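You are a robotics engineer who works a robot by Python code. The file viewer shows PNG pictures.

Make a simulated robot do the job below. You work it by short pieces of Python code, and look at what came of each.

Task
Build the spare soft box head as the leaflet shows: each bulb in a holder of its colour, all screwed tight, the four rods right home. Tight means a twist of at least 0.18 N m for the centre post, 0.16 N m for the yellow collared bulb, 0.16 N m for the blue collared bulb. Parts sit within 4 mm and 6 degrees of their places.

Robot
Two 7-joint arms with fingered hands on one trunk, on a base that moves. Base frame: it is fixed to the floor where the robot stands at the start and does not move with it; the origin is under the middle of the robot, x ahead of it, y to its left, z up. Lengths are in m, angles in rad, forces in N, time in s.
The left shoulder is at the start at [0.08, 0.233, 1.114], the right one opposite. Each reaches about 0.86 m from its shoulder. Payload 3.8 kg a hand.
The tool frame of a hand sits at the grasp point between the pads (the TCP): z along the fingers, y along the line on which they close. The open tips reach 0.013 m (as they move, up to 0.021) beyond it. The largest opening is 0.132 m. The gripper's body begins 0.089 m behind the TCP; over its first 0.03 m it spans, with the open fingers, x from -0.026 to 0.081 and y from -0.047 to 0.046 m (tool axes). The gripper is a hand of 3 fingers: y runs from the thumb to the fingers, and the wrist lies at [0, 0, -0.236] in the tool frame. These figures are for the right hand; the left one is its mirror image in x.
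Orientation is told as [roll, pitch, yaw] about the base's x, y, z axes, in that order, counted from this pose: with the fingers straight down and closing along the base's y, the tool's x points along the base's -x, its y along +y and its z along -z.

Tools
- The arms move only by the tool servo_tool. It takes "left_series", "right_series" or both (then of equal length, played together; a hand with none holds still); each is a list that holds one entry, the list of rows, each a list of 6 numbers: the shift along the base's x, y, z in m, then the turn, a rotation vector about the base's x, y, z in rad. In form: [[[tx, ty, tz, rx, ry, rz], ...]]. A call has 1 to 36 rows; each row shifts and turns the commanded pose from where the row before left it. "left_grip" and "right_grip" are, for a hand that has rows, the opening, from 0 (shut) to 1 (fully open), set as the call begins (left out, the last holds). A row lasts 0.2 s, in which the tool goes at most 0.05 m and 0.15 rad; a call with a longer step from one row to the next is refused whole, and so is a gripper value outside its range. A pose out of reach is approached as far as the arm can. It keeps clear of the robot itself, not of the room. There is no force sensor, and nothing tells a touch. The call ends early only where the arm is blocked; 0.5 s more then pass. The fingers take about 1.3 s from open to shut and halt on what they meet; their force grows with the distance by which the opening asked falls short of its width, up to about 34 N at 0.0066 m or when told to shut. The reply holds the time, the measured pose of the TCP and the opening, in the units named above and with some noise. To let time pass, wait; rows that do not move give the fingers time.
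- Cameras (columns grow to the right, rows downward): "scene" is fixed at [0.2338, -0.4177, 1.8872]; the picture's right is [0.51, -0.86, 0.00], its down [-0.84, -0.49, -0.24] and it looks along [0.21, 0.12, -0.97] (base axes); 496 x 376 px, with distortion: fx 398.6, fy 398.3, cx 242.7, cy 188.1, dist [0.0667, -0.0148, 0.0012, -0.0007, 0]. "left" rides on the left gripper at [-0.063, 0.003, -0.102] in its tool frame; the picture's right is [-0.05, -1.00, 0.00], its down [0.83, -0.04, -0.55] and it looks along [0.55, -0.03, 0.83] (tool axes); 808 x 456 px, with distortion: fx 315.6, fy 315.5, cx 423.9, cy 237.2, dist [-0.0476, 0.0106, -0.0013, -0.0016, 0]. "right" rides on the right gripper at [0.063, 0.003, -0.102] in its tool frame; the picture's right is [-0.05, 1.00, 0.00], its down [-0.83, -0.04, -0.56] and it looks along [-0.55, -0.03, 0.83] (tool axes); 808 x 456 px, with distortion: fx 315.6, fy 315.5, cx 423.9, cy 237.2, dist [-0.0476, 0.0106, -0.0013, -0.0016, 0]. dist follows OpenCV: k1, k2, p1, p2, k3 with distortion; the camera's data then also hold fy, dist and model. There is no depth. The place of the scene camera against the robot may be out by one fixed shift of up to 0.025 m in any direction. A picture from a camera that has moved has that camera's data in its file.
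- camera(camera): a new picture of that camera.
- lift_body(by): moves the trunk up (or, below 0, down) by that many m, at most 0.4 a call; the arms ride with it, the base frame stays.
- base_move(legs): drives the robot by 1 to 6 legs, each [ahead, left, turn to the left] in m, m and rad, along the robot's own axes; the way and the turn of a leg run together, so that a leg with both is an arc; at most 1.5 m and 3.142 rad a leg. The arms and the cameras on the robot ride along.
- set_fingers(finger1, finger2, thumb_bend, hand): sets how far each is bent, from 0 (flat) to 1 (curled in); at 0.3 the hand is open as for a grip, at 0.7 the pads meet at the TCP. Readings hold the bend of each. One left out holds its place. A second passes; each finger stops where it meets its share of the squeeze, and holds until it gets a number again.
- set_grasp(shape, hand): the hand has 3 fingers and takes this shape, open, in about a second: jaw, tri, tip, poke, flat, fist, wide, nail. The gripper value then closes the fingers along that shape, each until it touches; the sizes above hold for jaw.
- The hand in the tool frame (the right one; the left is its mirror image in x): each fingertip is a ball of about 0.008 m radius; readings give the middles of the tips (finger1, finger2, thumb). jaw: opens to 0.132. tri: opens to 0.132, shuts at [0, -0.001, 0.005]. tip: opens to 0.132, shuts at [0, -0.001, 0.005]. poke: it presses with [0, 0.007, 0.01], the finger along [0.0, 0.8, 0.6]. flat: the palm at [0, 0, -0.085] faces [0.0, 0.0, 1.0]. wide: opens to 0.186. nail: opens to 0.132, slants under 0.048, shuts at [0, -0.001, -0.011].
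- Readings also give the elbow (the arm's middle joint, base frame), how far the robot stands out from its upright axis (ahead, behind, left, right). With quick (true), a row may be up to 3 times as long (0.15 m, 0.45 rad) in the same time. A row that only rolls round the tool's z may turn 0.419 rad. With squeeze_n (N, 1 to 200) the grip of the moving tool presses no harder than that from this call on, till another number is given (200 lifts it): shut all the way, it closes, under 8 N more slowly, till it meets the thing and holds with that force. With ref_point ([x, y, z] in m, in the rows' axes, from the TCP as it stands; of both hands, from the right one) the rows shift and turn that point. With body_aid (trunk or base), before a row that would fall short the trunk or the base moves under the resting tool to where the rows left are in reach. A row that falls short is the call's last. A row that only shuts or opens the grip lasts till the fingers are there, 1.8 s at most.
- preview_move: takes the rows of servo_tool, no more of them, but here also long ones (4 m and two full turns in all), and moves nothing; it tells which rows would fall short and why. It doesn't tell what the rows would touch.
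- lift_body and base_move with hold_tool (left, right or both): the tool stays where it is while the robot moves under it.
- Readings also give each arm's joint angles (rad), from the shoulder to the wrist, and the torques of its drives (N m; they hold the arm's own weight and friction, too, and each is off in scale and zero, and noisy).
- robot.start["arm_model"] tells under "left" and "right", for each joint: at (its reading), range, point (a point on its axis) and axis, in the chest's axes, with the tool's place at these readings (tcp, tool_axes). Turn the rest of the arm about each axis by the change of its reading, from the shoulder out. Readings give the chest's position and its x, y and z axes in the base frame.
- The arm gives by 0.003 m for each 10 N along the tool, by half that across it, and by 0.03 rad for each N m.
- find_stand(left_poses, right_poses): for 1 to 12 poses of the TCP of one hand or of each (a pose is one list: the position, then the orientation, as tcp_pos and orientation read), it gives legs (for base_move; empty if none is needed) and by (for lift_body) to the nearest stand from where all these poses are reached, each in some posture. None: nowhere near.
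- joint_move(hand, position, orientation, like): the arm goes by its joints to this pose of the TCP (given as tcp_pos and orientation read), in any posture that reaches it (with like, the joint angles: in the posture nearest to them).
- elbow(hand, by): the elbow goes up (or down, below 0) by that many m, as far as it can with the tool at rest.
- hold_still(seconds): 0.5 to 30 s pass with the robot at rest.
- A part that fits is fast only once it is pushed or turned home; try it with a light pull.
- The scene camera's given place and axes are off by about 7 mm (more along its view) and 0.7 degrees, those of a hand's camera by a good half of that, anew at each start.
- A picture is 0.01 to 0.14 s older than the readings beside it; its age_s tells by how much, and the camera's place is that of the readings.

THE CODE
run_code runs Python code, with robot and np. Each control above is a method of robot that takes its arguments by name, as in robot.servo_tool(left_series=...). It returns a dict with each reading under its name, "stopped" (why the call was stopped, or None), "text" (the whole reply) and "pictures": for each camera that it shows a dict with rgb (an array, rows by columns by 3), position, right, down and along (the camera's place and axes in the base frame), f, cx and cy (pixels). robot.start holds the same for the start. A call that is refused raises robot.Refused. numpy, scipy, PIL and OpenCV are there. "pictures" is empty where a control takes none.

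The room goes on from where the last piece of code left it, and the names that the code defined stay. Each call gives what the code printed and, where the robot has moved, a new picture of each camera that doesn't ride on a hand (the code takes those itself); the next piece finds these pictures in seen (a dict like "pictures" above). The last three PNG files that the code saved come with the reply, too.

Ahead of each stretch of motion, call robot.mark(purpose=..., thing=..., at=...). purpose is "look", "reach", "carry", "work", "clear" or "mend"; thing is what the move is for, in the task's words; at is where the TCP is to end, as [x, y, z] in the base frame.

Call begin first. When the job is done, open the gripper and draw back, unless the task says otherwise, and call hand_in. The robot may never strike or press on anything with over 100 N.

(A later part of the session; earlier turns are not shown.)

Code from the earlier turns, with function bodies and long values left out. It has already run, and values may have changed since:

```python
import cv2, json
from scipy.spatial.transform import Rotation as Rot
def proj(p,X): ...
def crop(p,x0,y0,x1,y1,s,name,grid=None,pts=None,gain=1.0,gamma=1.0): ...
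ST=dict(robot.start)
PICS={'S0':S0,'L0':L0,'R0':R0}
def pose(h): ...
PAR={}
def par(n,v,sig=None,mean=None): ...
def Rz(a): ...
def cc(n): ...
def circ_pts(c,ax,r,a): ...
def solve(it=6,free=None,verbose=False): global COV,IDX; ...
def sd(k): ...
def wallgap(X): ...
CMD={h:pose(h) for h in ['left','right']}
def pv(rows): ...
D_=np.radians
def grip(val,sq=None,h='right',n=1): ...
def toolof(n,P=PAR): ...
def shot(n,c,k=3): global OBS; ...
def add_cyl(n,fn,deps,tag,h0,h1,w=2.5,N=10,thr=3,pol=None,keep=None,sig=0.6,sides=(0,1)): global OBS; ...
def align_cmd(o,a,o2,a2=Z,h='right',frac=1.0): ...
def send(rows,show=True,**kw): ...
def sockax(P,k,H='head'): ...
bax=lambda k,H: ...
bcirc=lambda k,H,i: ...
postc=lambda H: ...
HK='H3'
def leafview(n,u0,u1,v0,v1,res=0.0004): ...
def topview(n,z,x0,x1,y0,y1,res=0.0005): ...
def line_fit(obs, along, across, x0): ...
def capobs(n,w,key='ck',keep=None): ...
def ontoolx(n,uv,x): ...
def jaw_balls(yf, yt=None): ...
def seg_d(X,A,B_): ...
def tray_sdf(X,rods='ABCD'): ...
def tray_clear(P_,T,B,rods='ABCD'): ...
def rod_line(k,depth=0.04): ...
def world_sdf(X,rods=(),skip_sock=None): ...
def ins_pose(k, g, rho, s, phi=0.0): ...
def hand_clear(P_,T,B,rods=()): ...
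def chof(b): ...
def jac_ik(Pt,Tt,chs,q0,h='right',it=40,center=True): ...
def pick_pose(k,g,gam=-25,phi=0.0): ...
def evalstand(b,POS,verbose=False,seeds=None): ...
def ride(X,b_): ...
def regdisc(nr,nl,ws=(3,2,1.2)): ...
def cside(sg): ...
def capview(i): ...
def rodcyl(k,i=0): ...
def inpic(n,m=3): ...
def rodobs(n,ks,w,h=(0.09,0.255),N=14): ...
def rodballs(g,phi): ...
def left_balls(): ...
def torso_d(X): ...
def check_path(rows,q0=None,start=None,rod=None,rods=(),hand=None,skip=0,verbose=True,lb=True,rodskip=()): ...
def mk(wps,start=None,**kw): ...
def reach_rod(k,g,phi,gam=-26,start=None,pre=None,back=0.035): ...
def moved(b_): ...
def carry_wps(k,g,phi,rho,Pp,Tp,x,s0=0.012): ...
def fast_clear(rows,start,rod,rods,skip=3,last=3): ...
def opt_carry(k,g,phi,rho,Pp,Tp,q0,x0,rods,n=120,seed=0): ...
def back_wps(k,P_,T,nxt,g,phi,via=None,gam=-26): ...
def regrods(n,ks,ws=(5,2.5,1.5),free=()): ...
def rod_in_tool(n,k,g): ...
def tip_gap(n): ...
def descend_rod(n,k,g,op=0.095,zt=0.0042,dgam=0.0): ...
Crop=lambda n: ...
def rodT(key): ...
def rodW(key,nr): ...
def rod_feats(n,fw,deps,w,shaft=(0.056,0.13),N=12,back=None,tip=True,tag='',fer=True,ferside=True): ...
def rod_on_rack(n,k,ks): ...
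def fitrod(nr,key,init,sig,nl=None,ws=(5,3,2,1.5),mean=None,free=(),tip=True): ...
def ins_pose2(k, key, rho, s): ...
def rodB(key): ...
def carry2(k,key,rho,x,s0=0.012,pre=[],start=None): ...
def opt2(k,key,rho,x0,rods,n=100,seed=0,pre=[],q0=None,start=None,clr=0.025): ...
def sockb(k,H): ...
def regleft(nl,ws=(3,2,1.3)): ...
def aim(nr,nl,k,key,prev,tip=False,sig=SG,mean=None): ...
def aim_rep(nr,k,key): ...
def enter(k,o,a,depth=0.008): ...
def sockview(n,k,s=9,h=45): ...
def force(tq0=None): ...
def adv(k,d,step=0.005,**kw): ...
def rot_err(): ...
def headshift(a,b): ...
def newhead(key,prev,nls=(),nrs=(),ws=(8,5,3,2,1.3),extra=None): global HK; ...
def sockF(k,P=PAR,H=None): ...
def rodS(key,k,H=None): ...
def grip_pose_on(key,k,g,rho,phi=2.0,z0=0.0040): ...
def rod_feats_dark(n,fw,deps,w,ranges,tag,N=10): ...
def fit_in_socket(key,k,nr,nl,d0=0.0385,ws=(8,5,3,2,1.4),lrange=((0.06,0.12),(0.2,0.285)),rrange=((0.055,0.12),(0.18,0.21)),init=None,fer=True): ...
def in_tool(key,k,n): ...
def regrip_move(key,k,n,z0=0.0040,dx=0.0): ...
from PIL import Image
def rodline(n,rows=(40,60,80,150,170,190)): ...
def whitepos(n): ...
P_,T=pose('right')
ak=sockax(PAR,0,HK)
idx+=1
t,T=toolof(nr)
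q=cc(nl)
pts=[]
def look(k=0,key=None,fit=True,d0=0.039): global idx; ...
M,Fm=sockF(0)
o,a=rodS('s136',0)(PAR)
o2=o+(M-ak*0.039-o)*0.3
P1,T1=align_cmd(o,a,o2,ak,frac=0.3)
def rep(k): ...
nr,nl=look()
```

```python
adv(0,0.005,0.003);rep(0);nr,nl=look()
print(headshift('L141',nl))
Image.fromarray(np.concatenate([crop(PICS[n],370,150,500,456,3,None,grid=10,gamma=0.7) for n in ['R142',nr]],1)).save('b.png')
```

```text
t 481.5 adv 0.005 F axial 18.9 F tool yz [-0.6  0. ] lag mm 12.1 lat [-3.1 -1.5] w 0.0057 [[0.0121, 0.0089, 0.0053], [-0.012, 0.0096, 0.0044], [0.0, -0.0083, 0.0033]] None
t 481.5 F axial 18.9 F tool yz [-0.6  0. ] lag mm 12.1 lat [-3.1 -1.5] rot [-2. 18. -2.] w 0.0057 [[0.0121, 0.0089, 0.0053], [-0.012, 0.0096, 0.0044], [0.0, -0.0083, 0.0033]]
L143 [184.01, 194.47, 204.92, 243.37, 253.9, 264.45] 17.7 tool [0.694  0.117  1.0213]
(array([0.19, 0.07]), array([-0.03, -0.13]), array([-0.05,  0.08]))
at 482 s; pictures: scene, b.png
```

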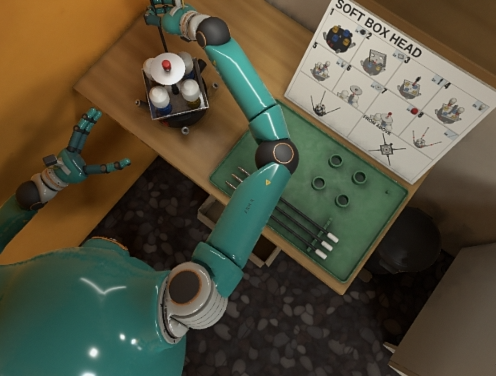

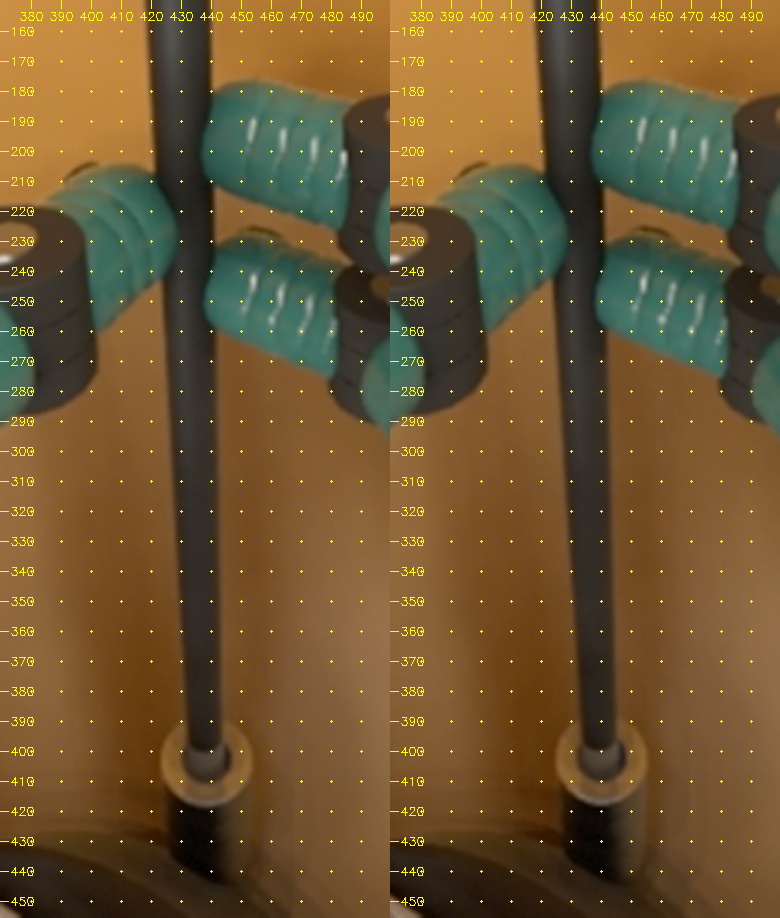

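```python
P_,T=pose('right')
r=send({'right':mk([(CMD['right'][0]-ak*0.005+T[:,1]*0.003+T[:,2]*0.001,None,0.003)])},show=False);rep(0);nr,nl=look()
print(headshift('L141',nl))
Image.fromarray(np.concatenate([crop(PICS[n],370,150,500,456,3,None,grid=10,gamma=0.7) for n in ['R143',nr]],1)).save('b.png')
Image.fromarray(np.concatenate([sockview(n,0,s=6) for n in ['R141','R143',nr]],1)).save('a.png')
```

```text
t 482.6 F axial 11.4 F tool yz [-0.6  0.2] lag mm 8.5 lat [-1.8 -0.2] rot [ 5. 10. -1.] w 0.0059 [[0.0122, 0.0086, 0.0037], [-0.012, 0.0071, 0.0045], [-0.0001, -0.0067, 0.0007]]
L144 [183.69, 194.17, 204.59, 243.05, 253.57, 264.13] 23.3 tool [0.6923 0.1138 1.0108]
(array([0.1 , 0.08]), array([ 0.02, -0.06]), array([-0.13, -0.09]))
at 483 s; pictures: scene, b.png, a.png
```

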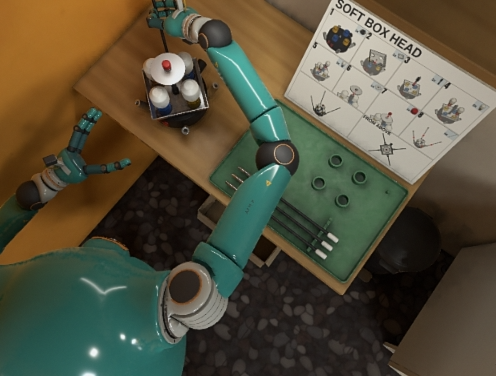

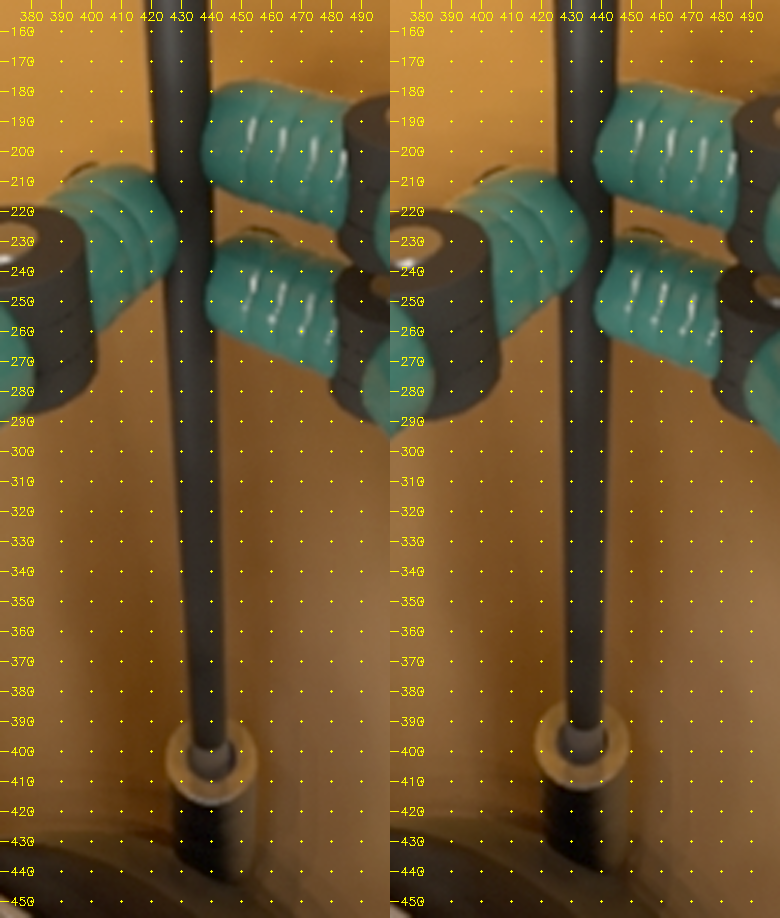

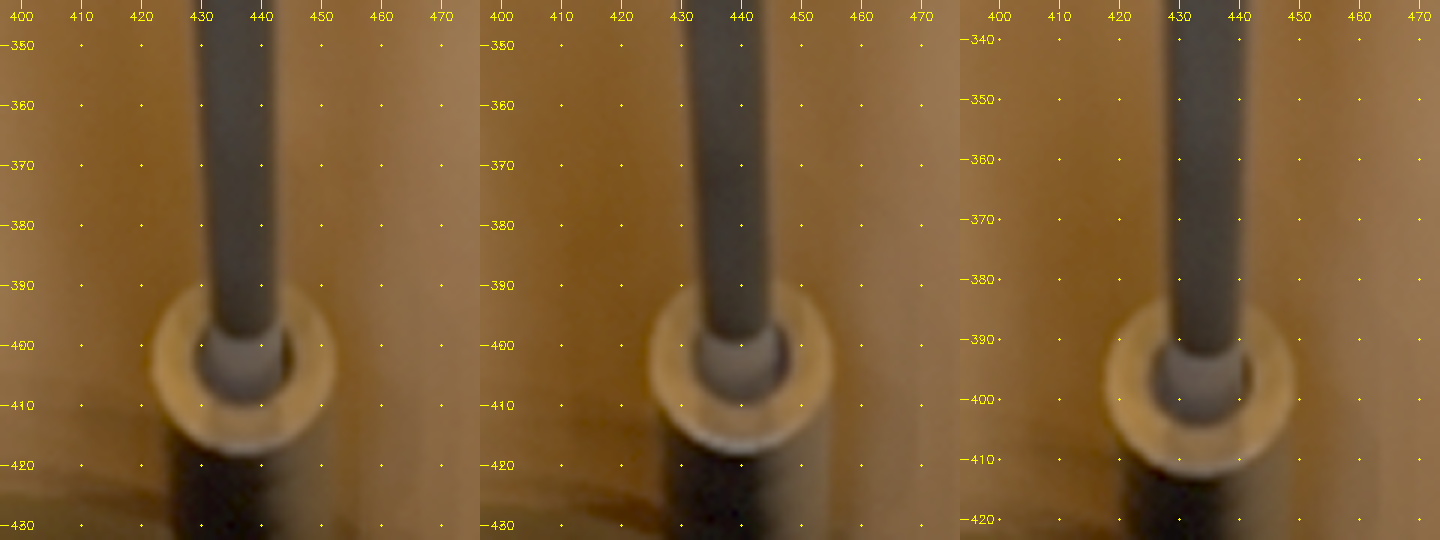

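```python
P_,T=pose('right')
r=send({'right':mk([(CMD['right'][0]+ak*0.013-T[:,1]*0.002,None,0.005)])},show=False);rep(0);nr,nl=look()
print(headshift('L141',nl))
Image.fromarray(np.concatenate([crop(PICS[n],370,150,500,456,3,None,grid=10,gamma=0.7) for n in ['R144',nr]],1)).save('b.png')
Image.fromarray(np.concatenate([sockview(n,0,s=6) for n in ['R141','R144',nr]],1)).save('a.png')
```

```text
t 483.7 F axial -1.1 F tool yz [-0.2 -0.1] lag mm 0.2 lat [-0.5  1.1] rot [ 0. -2.  2.] w 0.0059 [[0.0122, 0.0086, 0.0037], [-0.012, 0.0071, 0.0045], [-0.0001, -0.0067, 0.0007]]
L145 [180.91, 191.59, 202.29, 241.65, 252.42, 263.23] 20.55 tool [0.695  0.1176 1.0137]
(array([0.16, 0.78]), array([0.12, 0.5 ]), array([-0.06,  0.25]))
at 484 s; pictures: scene, b.png, a.png
```

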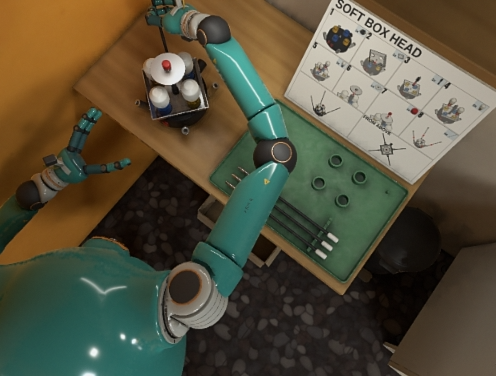

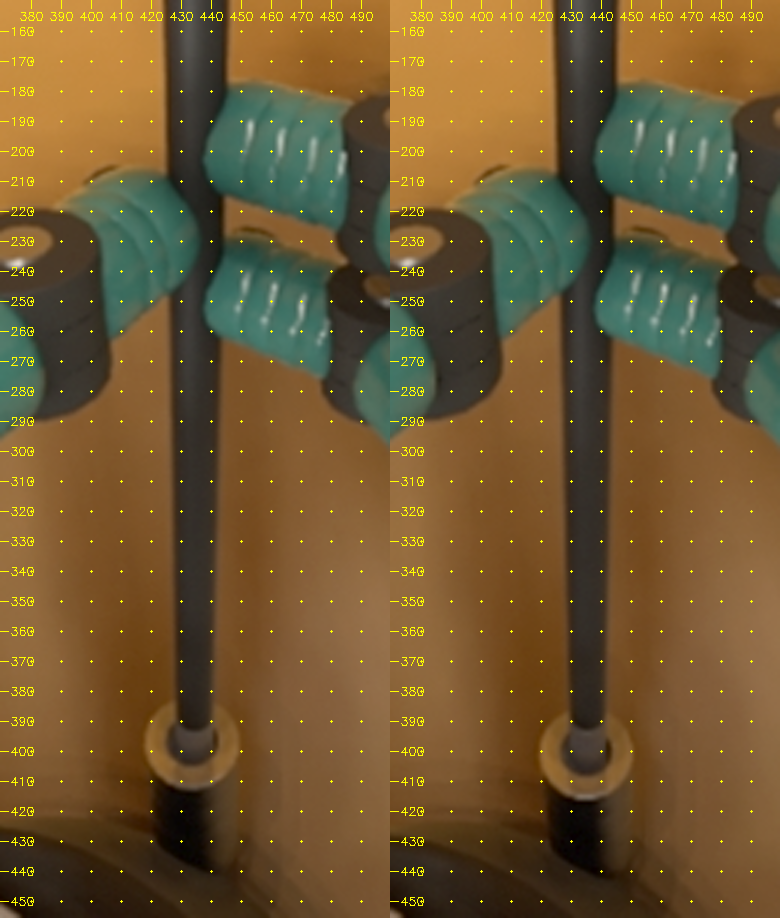

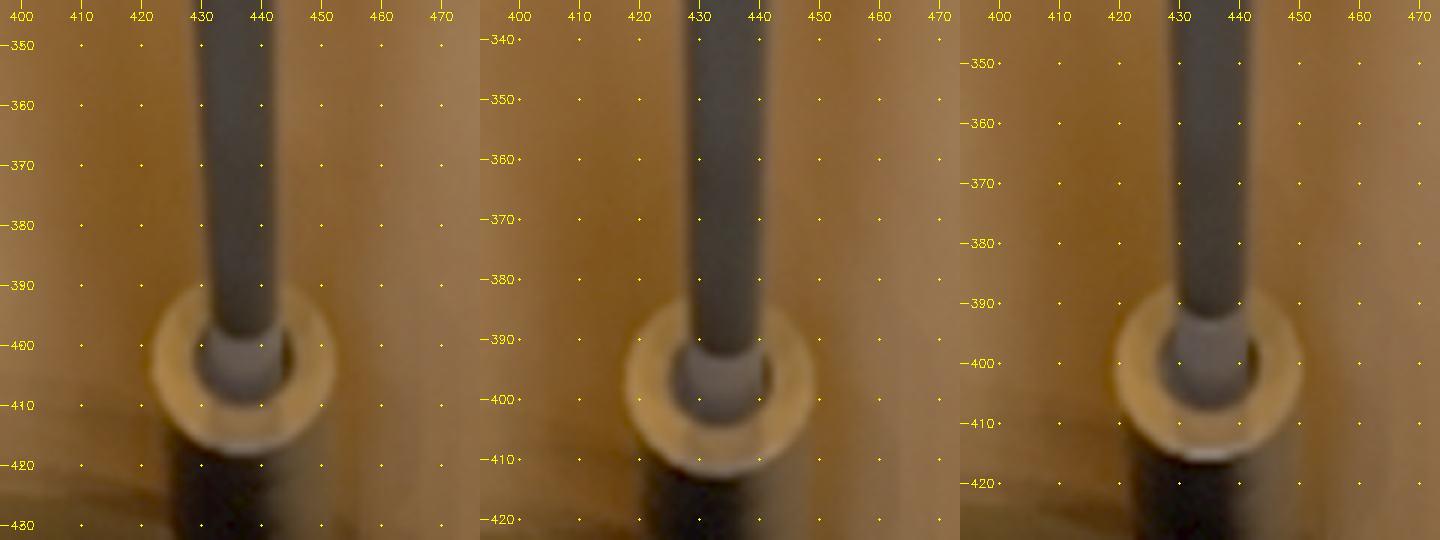

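```python
ims=[]
for n in ['L107','L108','L109','L111','L112','L113','L117','L118','L119','L120','L121','L122','L123','L124','L125','L128']:
    q=cc(n);c=proj(q,np.array([[0.570,0.001,1.04]]))[0];x0=int(c[0]-30);y0=int(c[1]-35)
    im=crop(PICS[n],x0,y0,x0+60,y0+70,6,None,grid=10,gamma=0.7)
    if im.shape[:2]!=(420,360): im=np.zeros((420,360,3),np.uint8)
    cv2.putText(im,n,(250,410),0,0.9,(255,255,255),2);ims.append(im);print(n,q['position'].round(4))
Image.fromarray(np.concatenate([np.concatenate(ims[i:i+4],1) for i in range(0,16,4)],0)).save('a.png')
```

```text
L107 [0.2955 0.094  1.0203]
L108 [0.2959 0.0934 1.0197]
L109 [0.2959 0.0934 1.0198]
L111 [0.2958 0.0936 1.0202]
L112 [0.2954 0.0474 1.0202]
L113 [0.2949 0.0466 1.0204]
L117 [0.2954 0.0471 1.0202]
L118 [0.2952 0.0474 1.0202]
L119 [0.2949 0.0474 1.0202]
L120 [0.2952 0.0474 1.0203]
L121 [0.2952 0.0474 1.0203]
L122 [0.2945 0.0471 1.0192]
L123 [0.2943 0.0469 1.0197]
L124 [0.295  0.0471 1.0196]
L125 [0.296  0.0455 1.0195]
L128 [0.2947 0.0455 1.0198]
at 484 s; pictures: a.png
```

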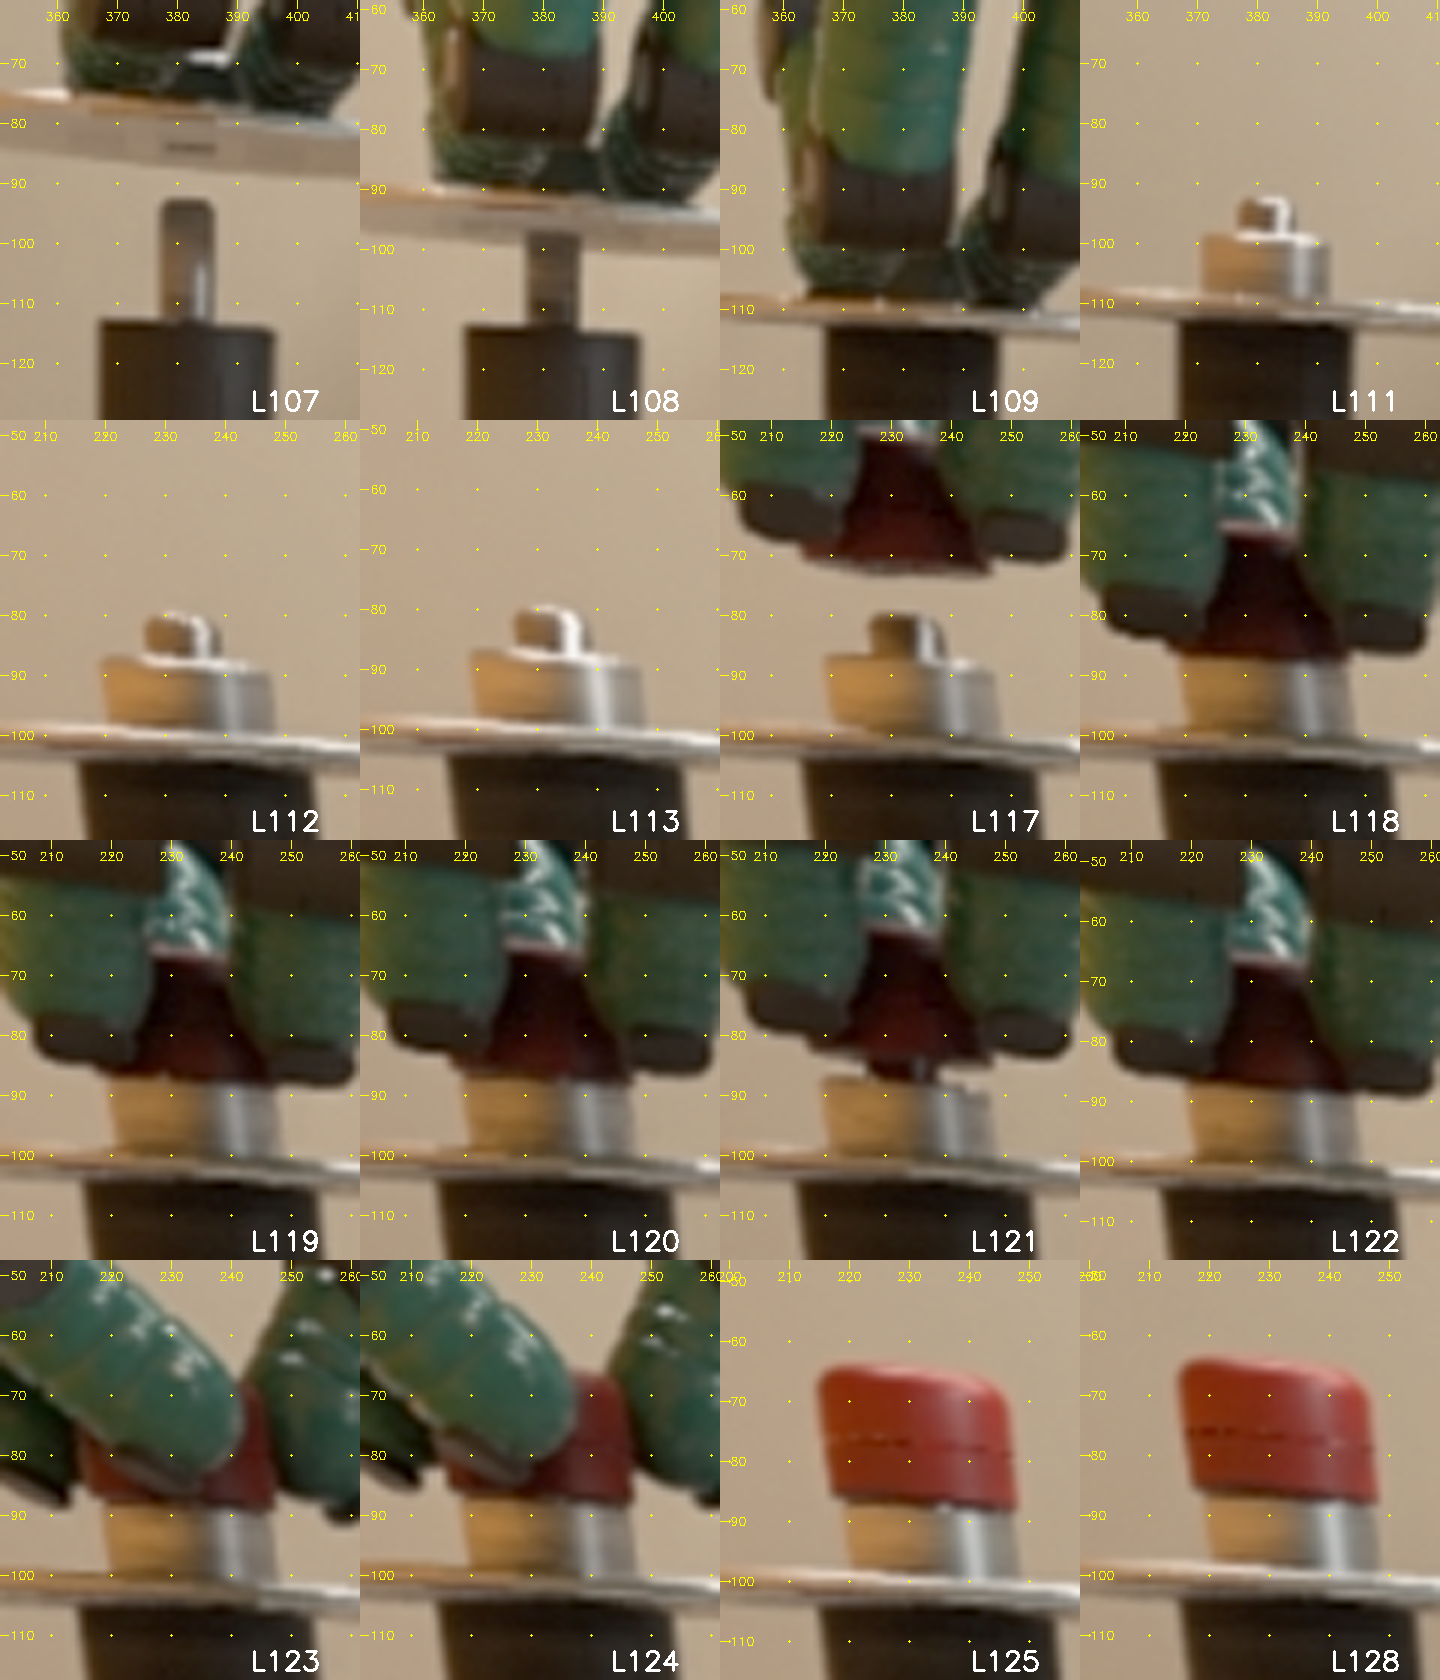

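```python
q=cc('L139');ims=[]
for k in (1,2):
    M,Fm=sockF(k);a_=Fm[:,0];pts=[proj(q,M-np.outer(np.arange(0,0.061,0.01),a_))]
    for d in (0.04,0.05): pts.append(proj(q,circ_pts(M-a_*d,a_,0.01,np.linspace(0,2*np.pi,24))))
    c=proj(q,(M-a_*0.025)[None])[0]
    ims.append(crop(PICS['L139'],c[0]-40,c[1]-40,c[0]+40,c[1]+40,10,None,grid=20,pts=np.concatenate(pts),gamma=0.55))
Image.fromarray(np.concatenate(ims,1)).save('a.png')
C2=np.array([-0.012,0.008,0.005])
def press_pose(k,top,rho,phi,psi=-10,gap=0.0):
    a_=sockax(PAR,k,HK);T=ins_pose(k,0.1,rho,0,phi)[1]@Rz(D_(psi));return top+a_*(0.008+gap)-T@C2,T
o,a=rodS('s136',0)(PAR);top=o+a*0.322;print(top,wallgap(top[None]))
P_,T=pose('right')
for rho,phi in [(10,0),(10,-10),(20,-10),(30,-15),(20,-20),(30,-25)]:
    Pp,Tp=press_pose(0,top,rho,phi,gap=0.01)
    rows=mk([(P_-T[:,2]*0.03+ak*0.02,None),(Pp-Tp[:,2]*0.03,Tp),(Pp,None,0.02)],blend=0.02)
    print(rho,phi,Pp.round(3));check_path(rows)
```

```text
[0.75204679 0.17539893 1.13906544] [0.07137292]
10 0 [0.752 0.188 1.167]
 n 7 qend [ 2.17  0.56 -1.09  0.53 -1.63  0.83 -1.69] margin [0.8  0.96 1.44 0.5  1.17 1.16 1.28] minJ4 0.53 step [0.12 0.11 0.06 0.19 0.11 0.04 0.11] err 0.0
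    {'h-wall': (40, 6), 'h-disc': (43, 0), 'h-bulb': (44, 0)}
10 -10 [0.75  0.186 1.167]
 n 7 qend [ 2.06  0.71 -1.12  0.88 -1.86  0.62 -1.38] margin [0.9  1.11 1.43 0.85 0.93 1.29 1.28] minJ4 0.88 step [0.1  0.07 0.07 0.13 0.16 0.03 0.14] err 0.0
    {'h-wall': (41, 6), 'h-disc': (43, 0), 'h-bulb': (44, 0)}
20 -10 [0.751 0.184 1.168]
 n 7 qend [ 2.01  0.68 -0.95  0.74 -1.51  0.65 -1.83] margin [0.96 1.08 1.58 0.71 1.29 1.28 1.17] minJ4 0.74 step [0.08 0.08 0.02 0.13 0.07 0.03 0.09] err 0.0
    {'h-disc': (43, 0), 'h-bulb': (44, 0), 'h-wall': (44, 6)}
30 -15 [0.751 0.181 1.168]
 n 7 qend [ 1.93  0.63 -0.73  0.62 -1.26  0.69 -2.23] margin [1.04 1.03 1.64 0.59 1.5  1.28 0.78] minJ4 0.62 step [0.05 0.08 0.05 0.15 0.03 0.03 0.15] err 0.0
    {'h-disc': (42, 0), 'h-bulb': (44, 0), 'h-wall': (49, 6)}
20 -20 [0.75  0.182 1.167]
 n 7 qend [ 1.91  0.75 -0.98  0.94 -1.65  0.4  -1.64] margin [1.06 1.15 1.57 0.91 1.08 1.29 1.28] minJ4 0.94 step [0.05 0.07 0.03 0.12 0.13 0.1  0.12] err 0.0
    {'h-disc': (43, 0), 'h-bulb': (44, 0), 'h-wall': (46, 6)}
30 -25 [0.75  0.179 1.167]
 n 7 qend [ 1.79  0.66 -0.66  0.82 -1.27  0.48 -2.23] margin [1.18 1.06 1.64 0.79 1.49 1.29 0.77] minJ4 0.82 step [0.04 0.09 0.09 0.12 0.04 0.09 0.18] err 0.0
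    {'h-disc': (43, 0), 'h-bulb': (45, 0)}
at 484 s; pictures: a.png
```

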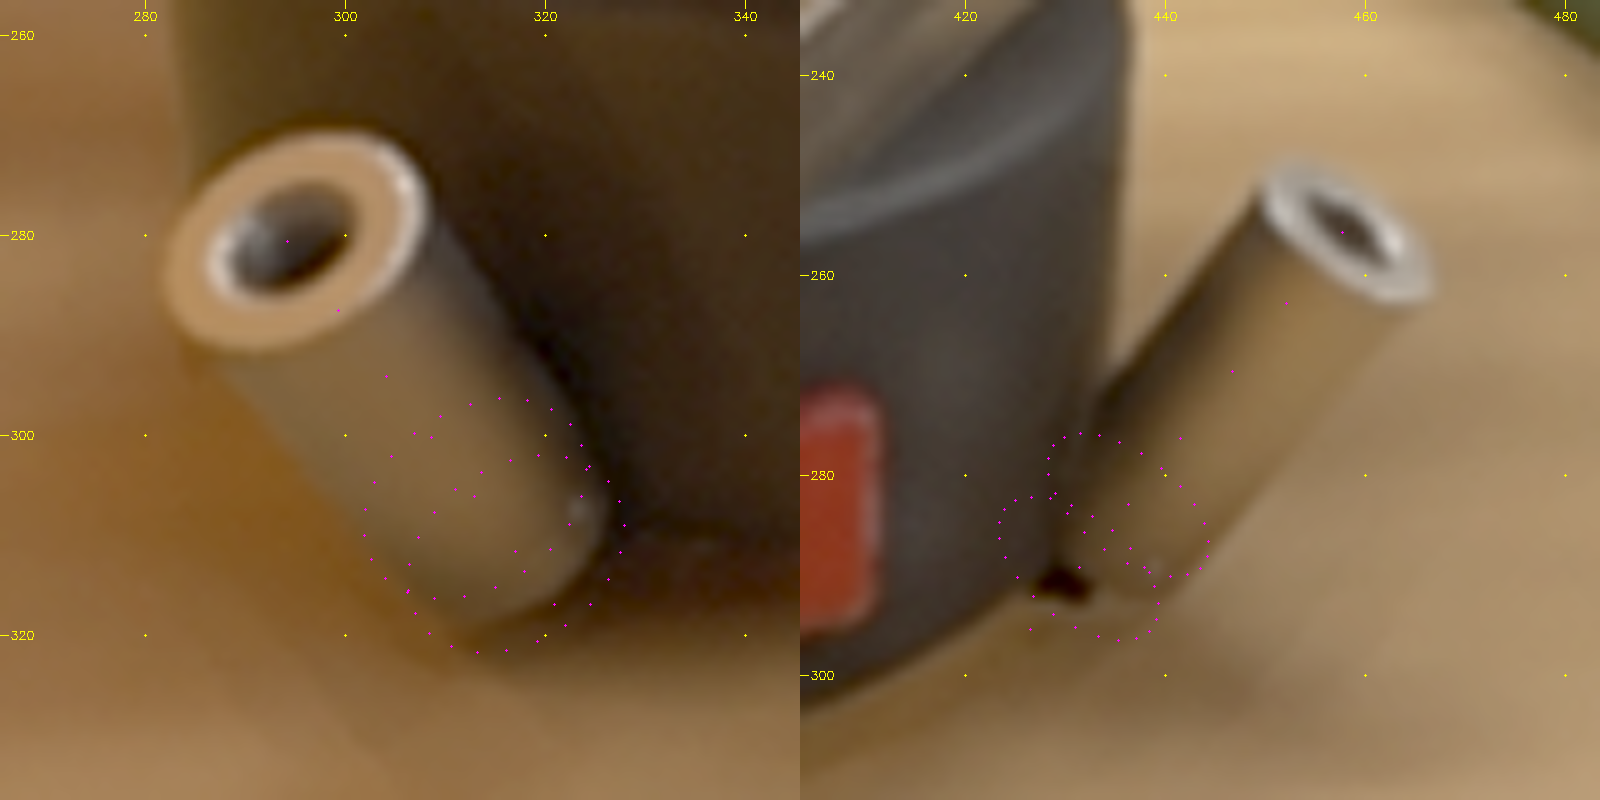

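```python
P_,T=CMD['right'];Pp,Tp=press_pose(0,top,20,-10,gap=0.012)
robot.mark(purpose='reach',thing='rod',at=Pp.round(4).tolist())
rows=mk([(P_-ak*0.004,None,0.005)]);r=send({'right':rows},show=False)
rows=np.r_[np.zeros((1,6)),mk([(CMD['right'][0]-T[:,2]*0.03+ak*0.02,None,0.025)])]
r=send({'right':rows},show=False,right_grip=0.2)
rows=mk([(Pp-Tp[:,2]*0.03,Tp),(Pp,None,0.02)],blend=0.015);check_path(rows);assert pv({'right':rows})
r=send({'right':rows},right_grip=0.0);print(ST['right_fingertips'])
nr,nl=look();TQ0=np.array(ST['right_joint torques'])
q=cc(nr);o,a=rodS('s136',0)(PAR)
pts=[proj(q,circ_pts(o+a*h,a,0.006,np.linspace(0,2*np.pi,24))) for h in (0.322,0.294)]
crop(PICS[nr],340,160,540,400,5,'a.png',grid=10,pts=np.concatenate(pts),gamma=0.7)
Image.fromarray(PICS[nl]['rgb']).resize((1616,912),Image.BICUBIC).save('b.png')
```

```text
n 6 qend [ 2.01  0.67 -0.95  0.73 -1.51  0.66 -1.84] margin [0.95 1.07 1.59 0.69 1.3  1.27 1.16] minJ4 0.73 step [0.08 0.09 0.02 0.15 0.07 0.03 0.1 ] err 0.0
    {'h-wall': (44, 5)}
preview 6 rows: every row is in reach
t488.7 right n=6 [0.7512 0.1839 1.1691] [-0.005, 1.261, -2.01] err mm [-0.2 -0.7 -0.3] mrad [-1. -1.  4.] w 0.0 elb [0.4716, -0.238, 1.1523] 
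   q [2.011, 0.674, -0.934, 0.733, -1.515, 0.661, -1.845] tq [20.19, 5.16, 5.15, 1.1, 0.13, -0.98, 0.05] chest [0.0172, -0.1537, 1.0984]
[[0.0124, 0.0022, 0.0049], [-0.0119, 0.005, 0.0049], [-0.0002, -0.0046, 0.0032]]
L146 [180.11, 191.09, 202.09, 240.67, 251.77, 262.95] 22.75 tool [0.752  0.1838 1.1682]
at 489 s; pictures: scene, a.png, b.png
```

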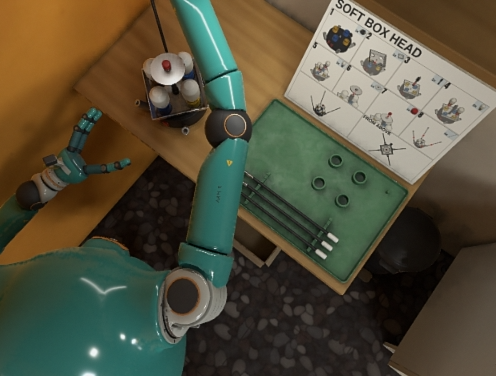

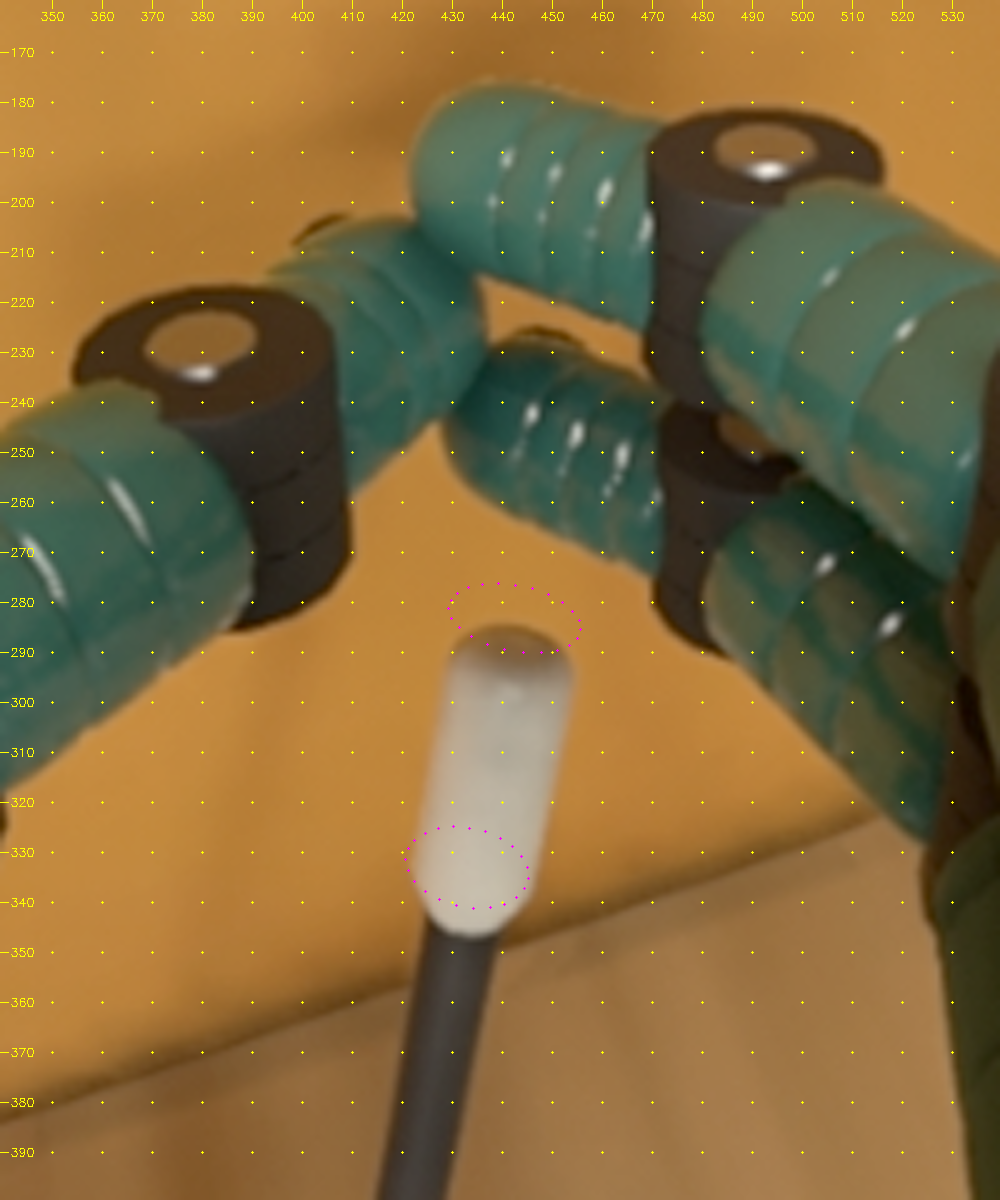

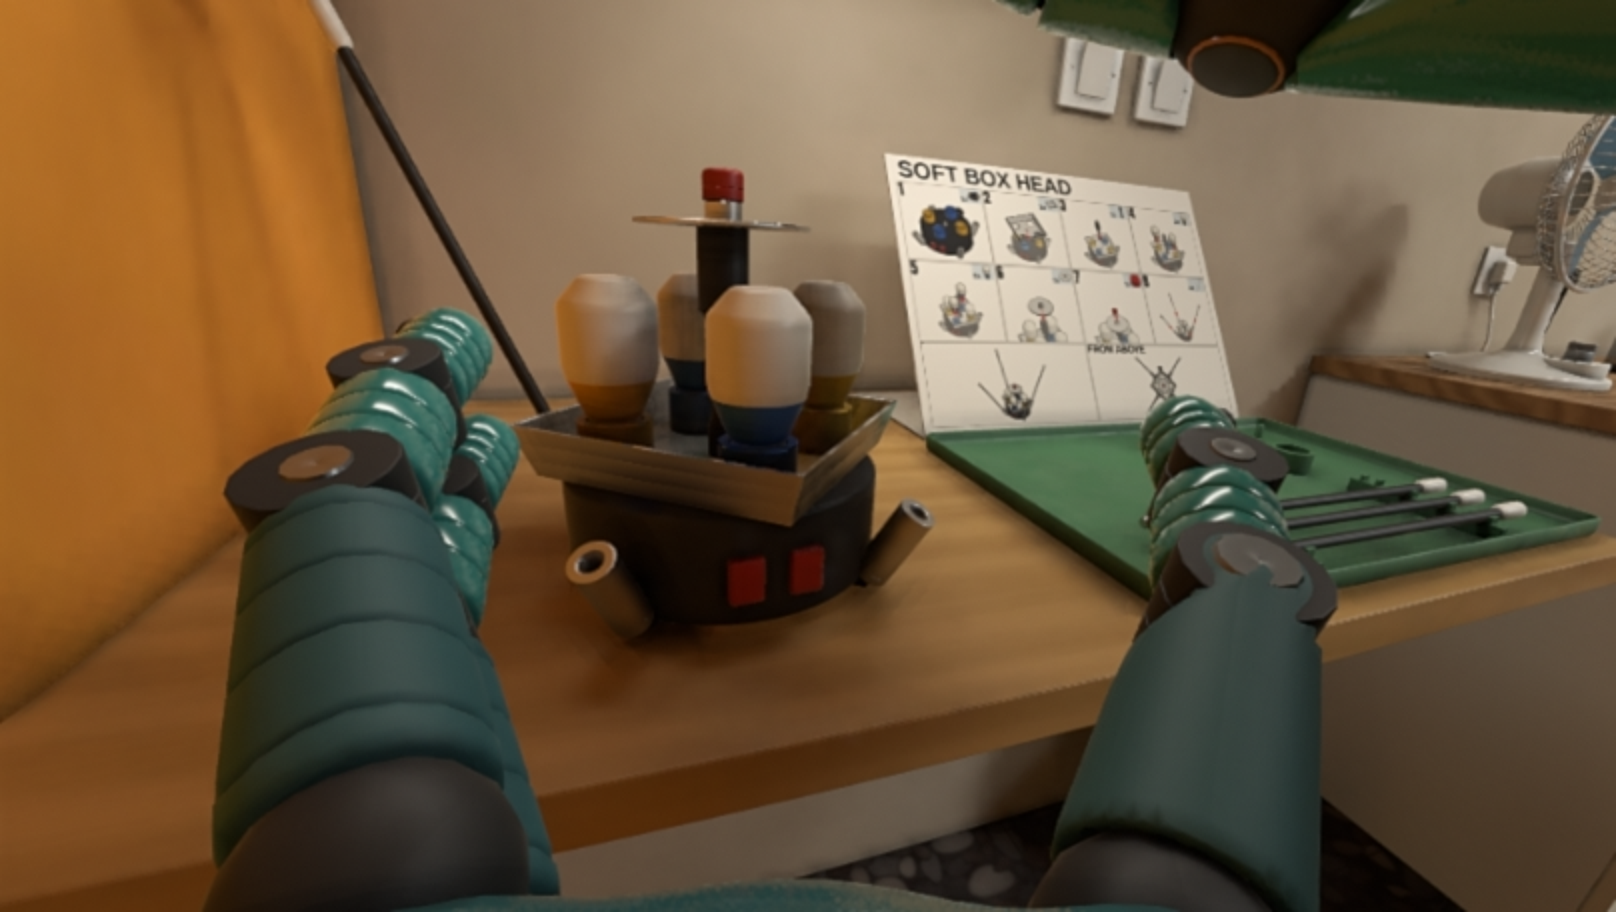

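```python
par('we',[0.322,0.294,0.006],[.004,.004,.0003])
def fit_top(key,k,nr,nl,init,lrange=((0.08,0.15),(0.17,0.285)),rrange=((0.2,0.285),),ws=(8,5,3,2,1.4),d0=0.040):
    par(key,init,[.0007,.0004,.0004,.04,.04],mean=[d0,0,0,0,0]);fw=rodS(key,k);tg='k%d'%k;deps=[key,HK,'sk','st']
    for w in ws:
        rod_feats_dark(nr,fw,deps,w,rrange,tg)
        if nl: rod_feats_dark(nl,fw,deps,min(w,4),lrange,tg)
        if w<=5: add_cyl(nr,lambda P:(*fw(P),P['we'][2]),deps+['we'],tg+'ws',0.298,0.314,w=min(w,3),N=6,thr=2,keep=inpic(nr))
        solve(4,free=[key,'we']+['pic_'+n for n in (nr,nl) if n])
    print(key,'depth,off,tilt(out,tan)',(PAR[key]*1000).round(1),'sd',(sd(key)*1000).round(1),PAR['we'])
fit_top('s146',0,'R146','L146',[0.04,0,0,0.025,0])
q=cc('R146');o,a=rodS('s146',0)(PAR)
pts=[proj(q,circ_pts(o+a*h,a,0.006,np.linspace(0,2*np.pi,24))) for h in (0.322,0.294)]
crop(PICS['R146'],400,260,480,360,12,'a.png',grid=10,pts=np.concatenate(pts),gamma=1.0)
t,T=toolof('R146');print('top in tool',T.T@(o+a*0.322-t),T.T@a)
q=cc('L146');pts=[proj(q,circ_pts(o+a*h,a,0.006,np.linspace(0,2*np.pi,24))) for h in (0.322,0.294)]
crop(PICS['L146'],140,0,200,60,14,'b.png',grid=10,pts=np.concatenate(pts),gamma=1.0)
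crop(PICS['L146'],700,230,770,270,18,'c.png',grid=10,gamma=1.0);None
```

```text
s146 depth,off,tilt(out,tan) [40.   0.  -0.2 34.1 -2.6] sd [0.7 0.4 0.3 2.7 1.5] [0.322      0.294      0.00584108]
top in tool [-0.03133266  0.0038839   0.00097305] [0.96106466 0.18728169 0.20317553]
at 489 s; pictures: a.png, b.png, c.png
```

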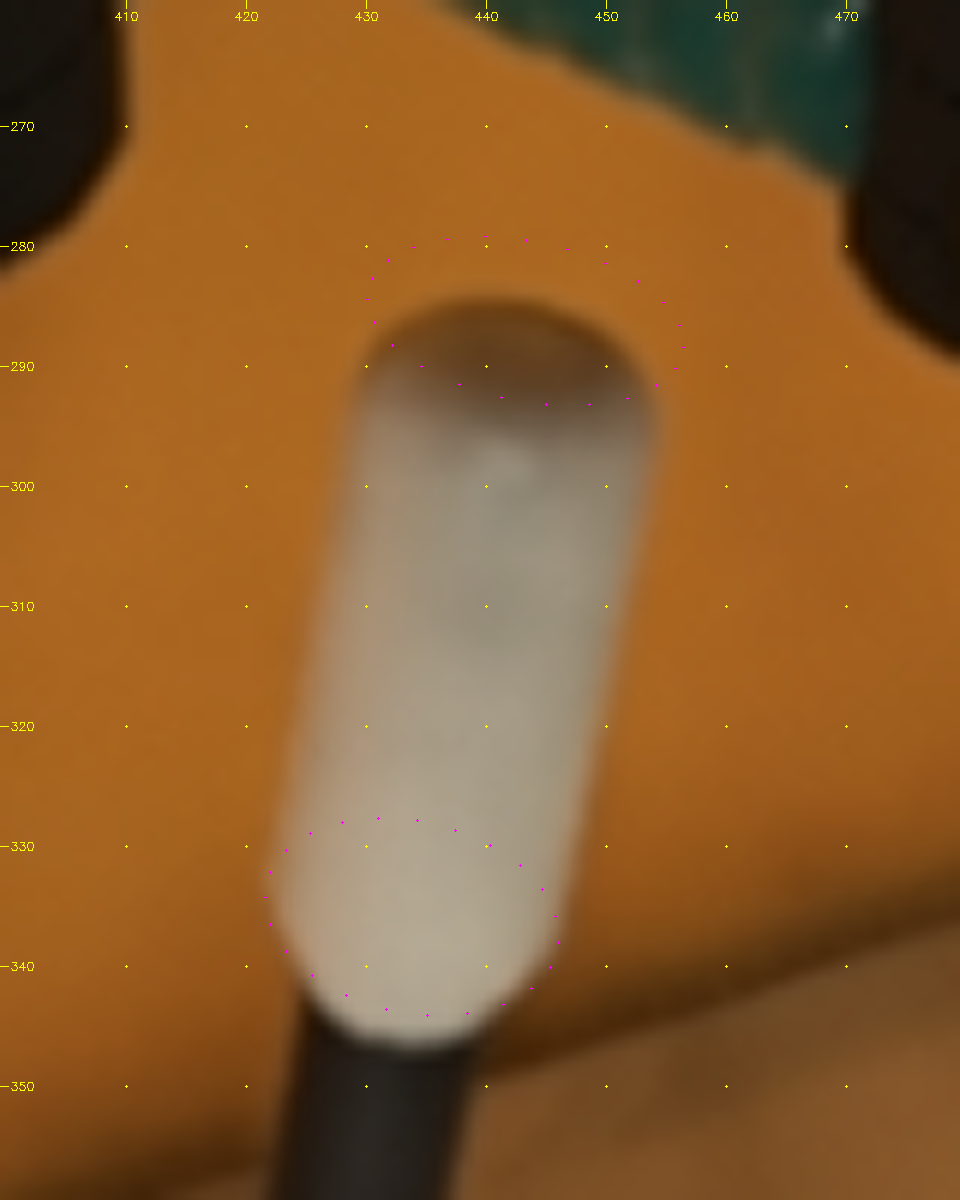

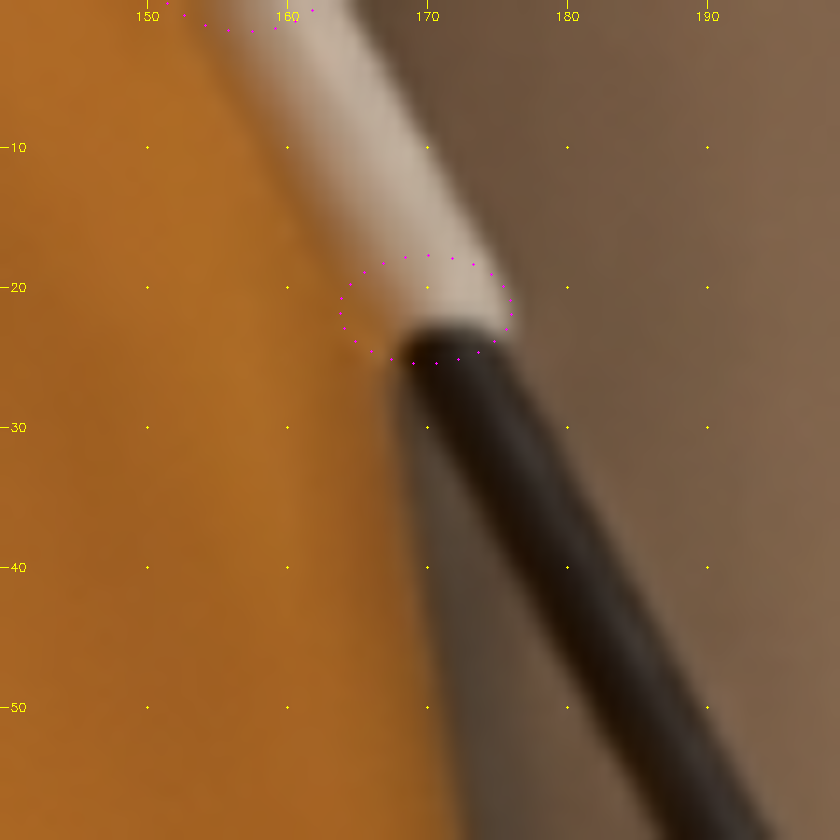

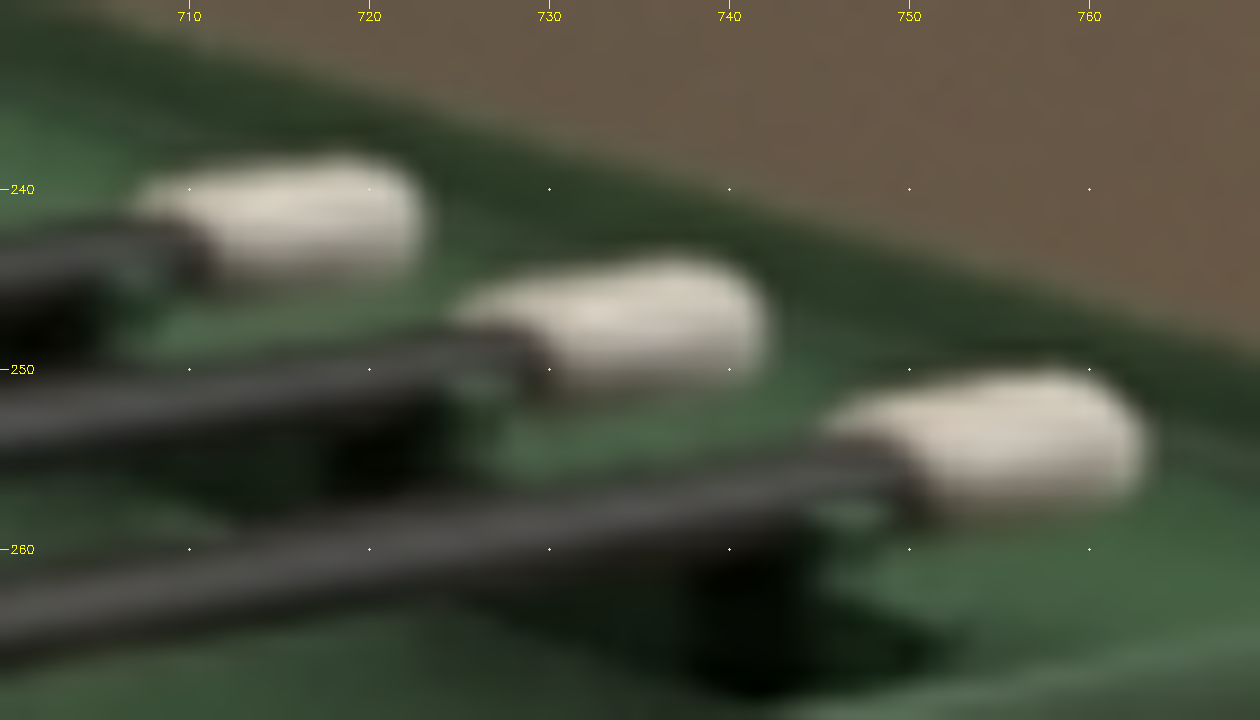

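```python
PAR['we'][:2]=[0.320,0.2915]
M,Fm=sockF(0);P_,T=CMD['right'];e1=Fm[:,1]
robot.mark(purpose='work',thing='rod',at=(P_-ak*0.015).round(4).tolist())
Pc=P_+T[:,1]*0.002-ak*0.0136
r=send({'right':mk([(Pc,None,0.006),(Pc-ak*0.004,None,0.004),(Pc-ak*0.010-e1*0.003+T[:,1]*0.001,None,0.004)],blend=0.001)},show=False);rep(0)
nr,nl=look();print(headshift('L146',nl))
crop(PICS[nr],380,190,500,350,7,'a.png',grid=10,gamma=0.8);None
```

```text
t 490.4 F axial -0.2 F tool yz [-2.1 -4. ] lag mm -0.3 lat [-2.1 -3.1] rot [ 5.  2. -3.] w 0.0 [[0.0123, -0.0031, 0.0022], [-0.0115, -0.0029, 0.0011], [0.0007, 0.0023, -0.0013]]
L147 [179.66, 190.72, 201.69, 240.45, 251.57, 262.8] 23.6 tool [0.7435 0.1731 1.1512]
(array([-0.49, -0.26]), array([-0.21, -0.53]), array([-0.25, -0.28]))
at 490 s; pictures: scene, a.png
```

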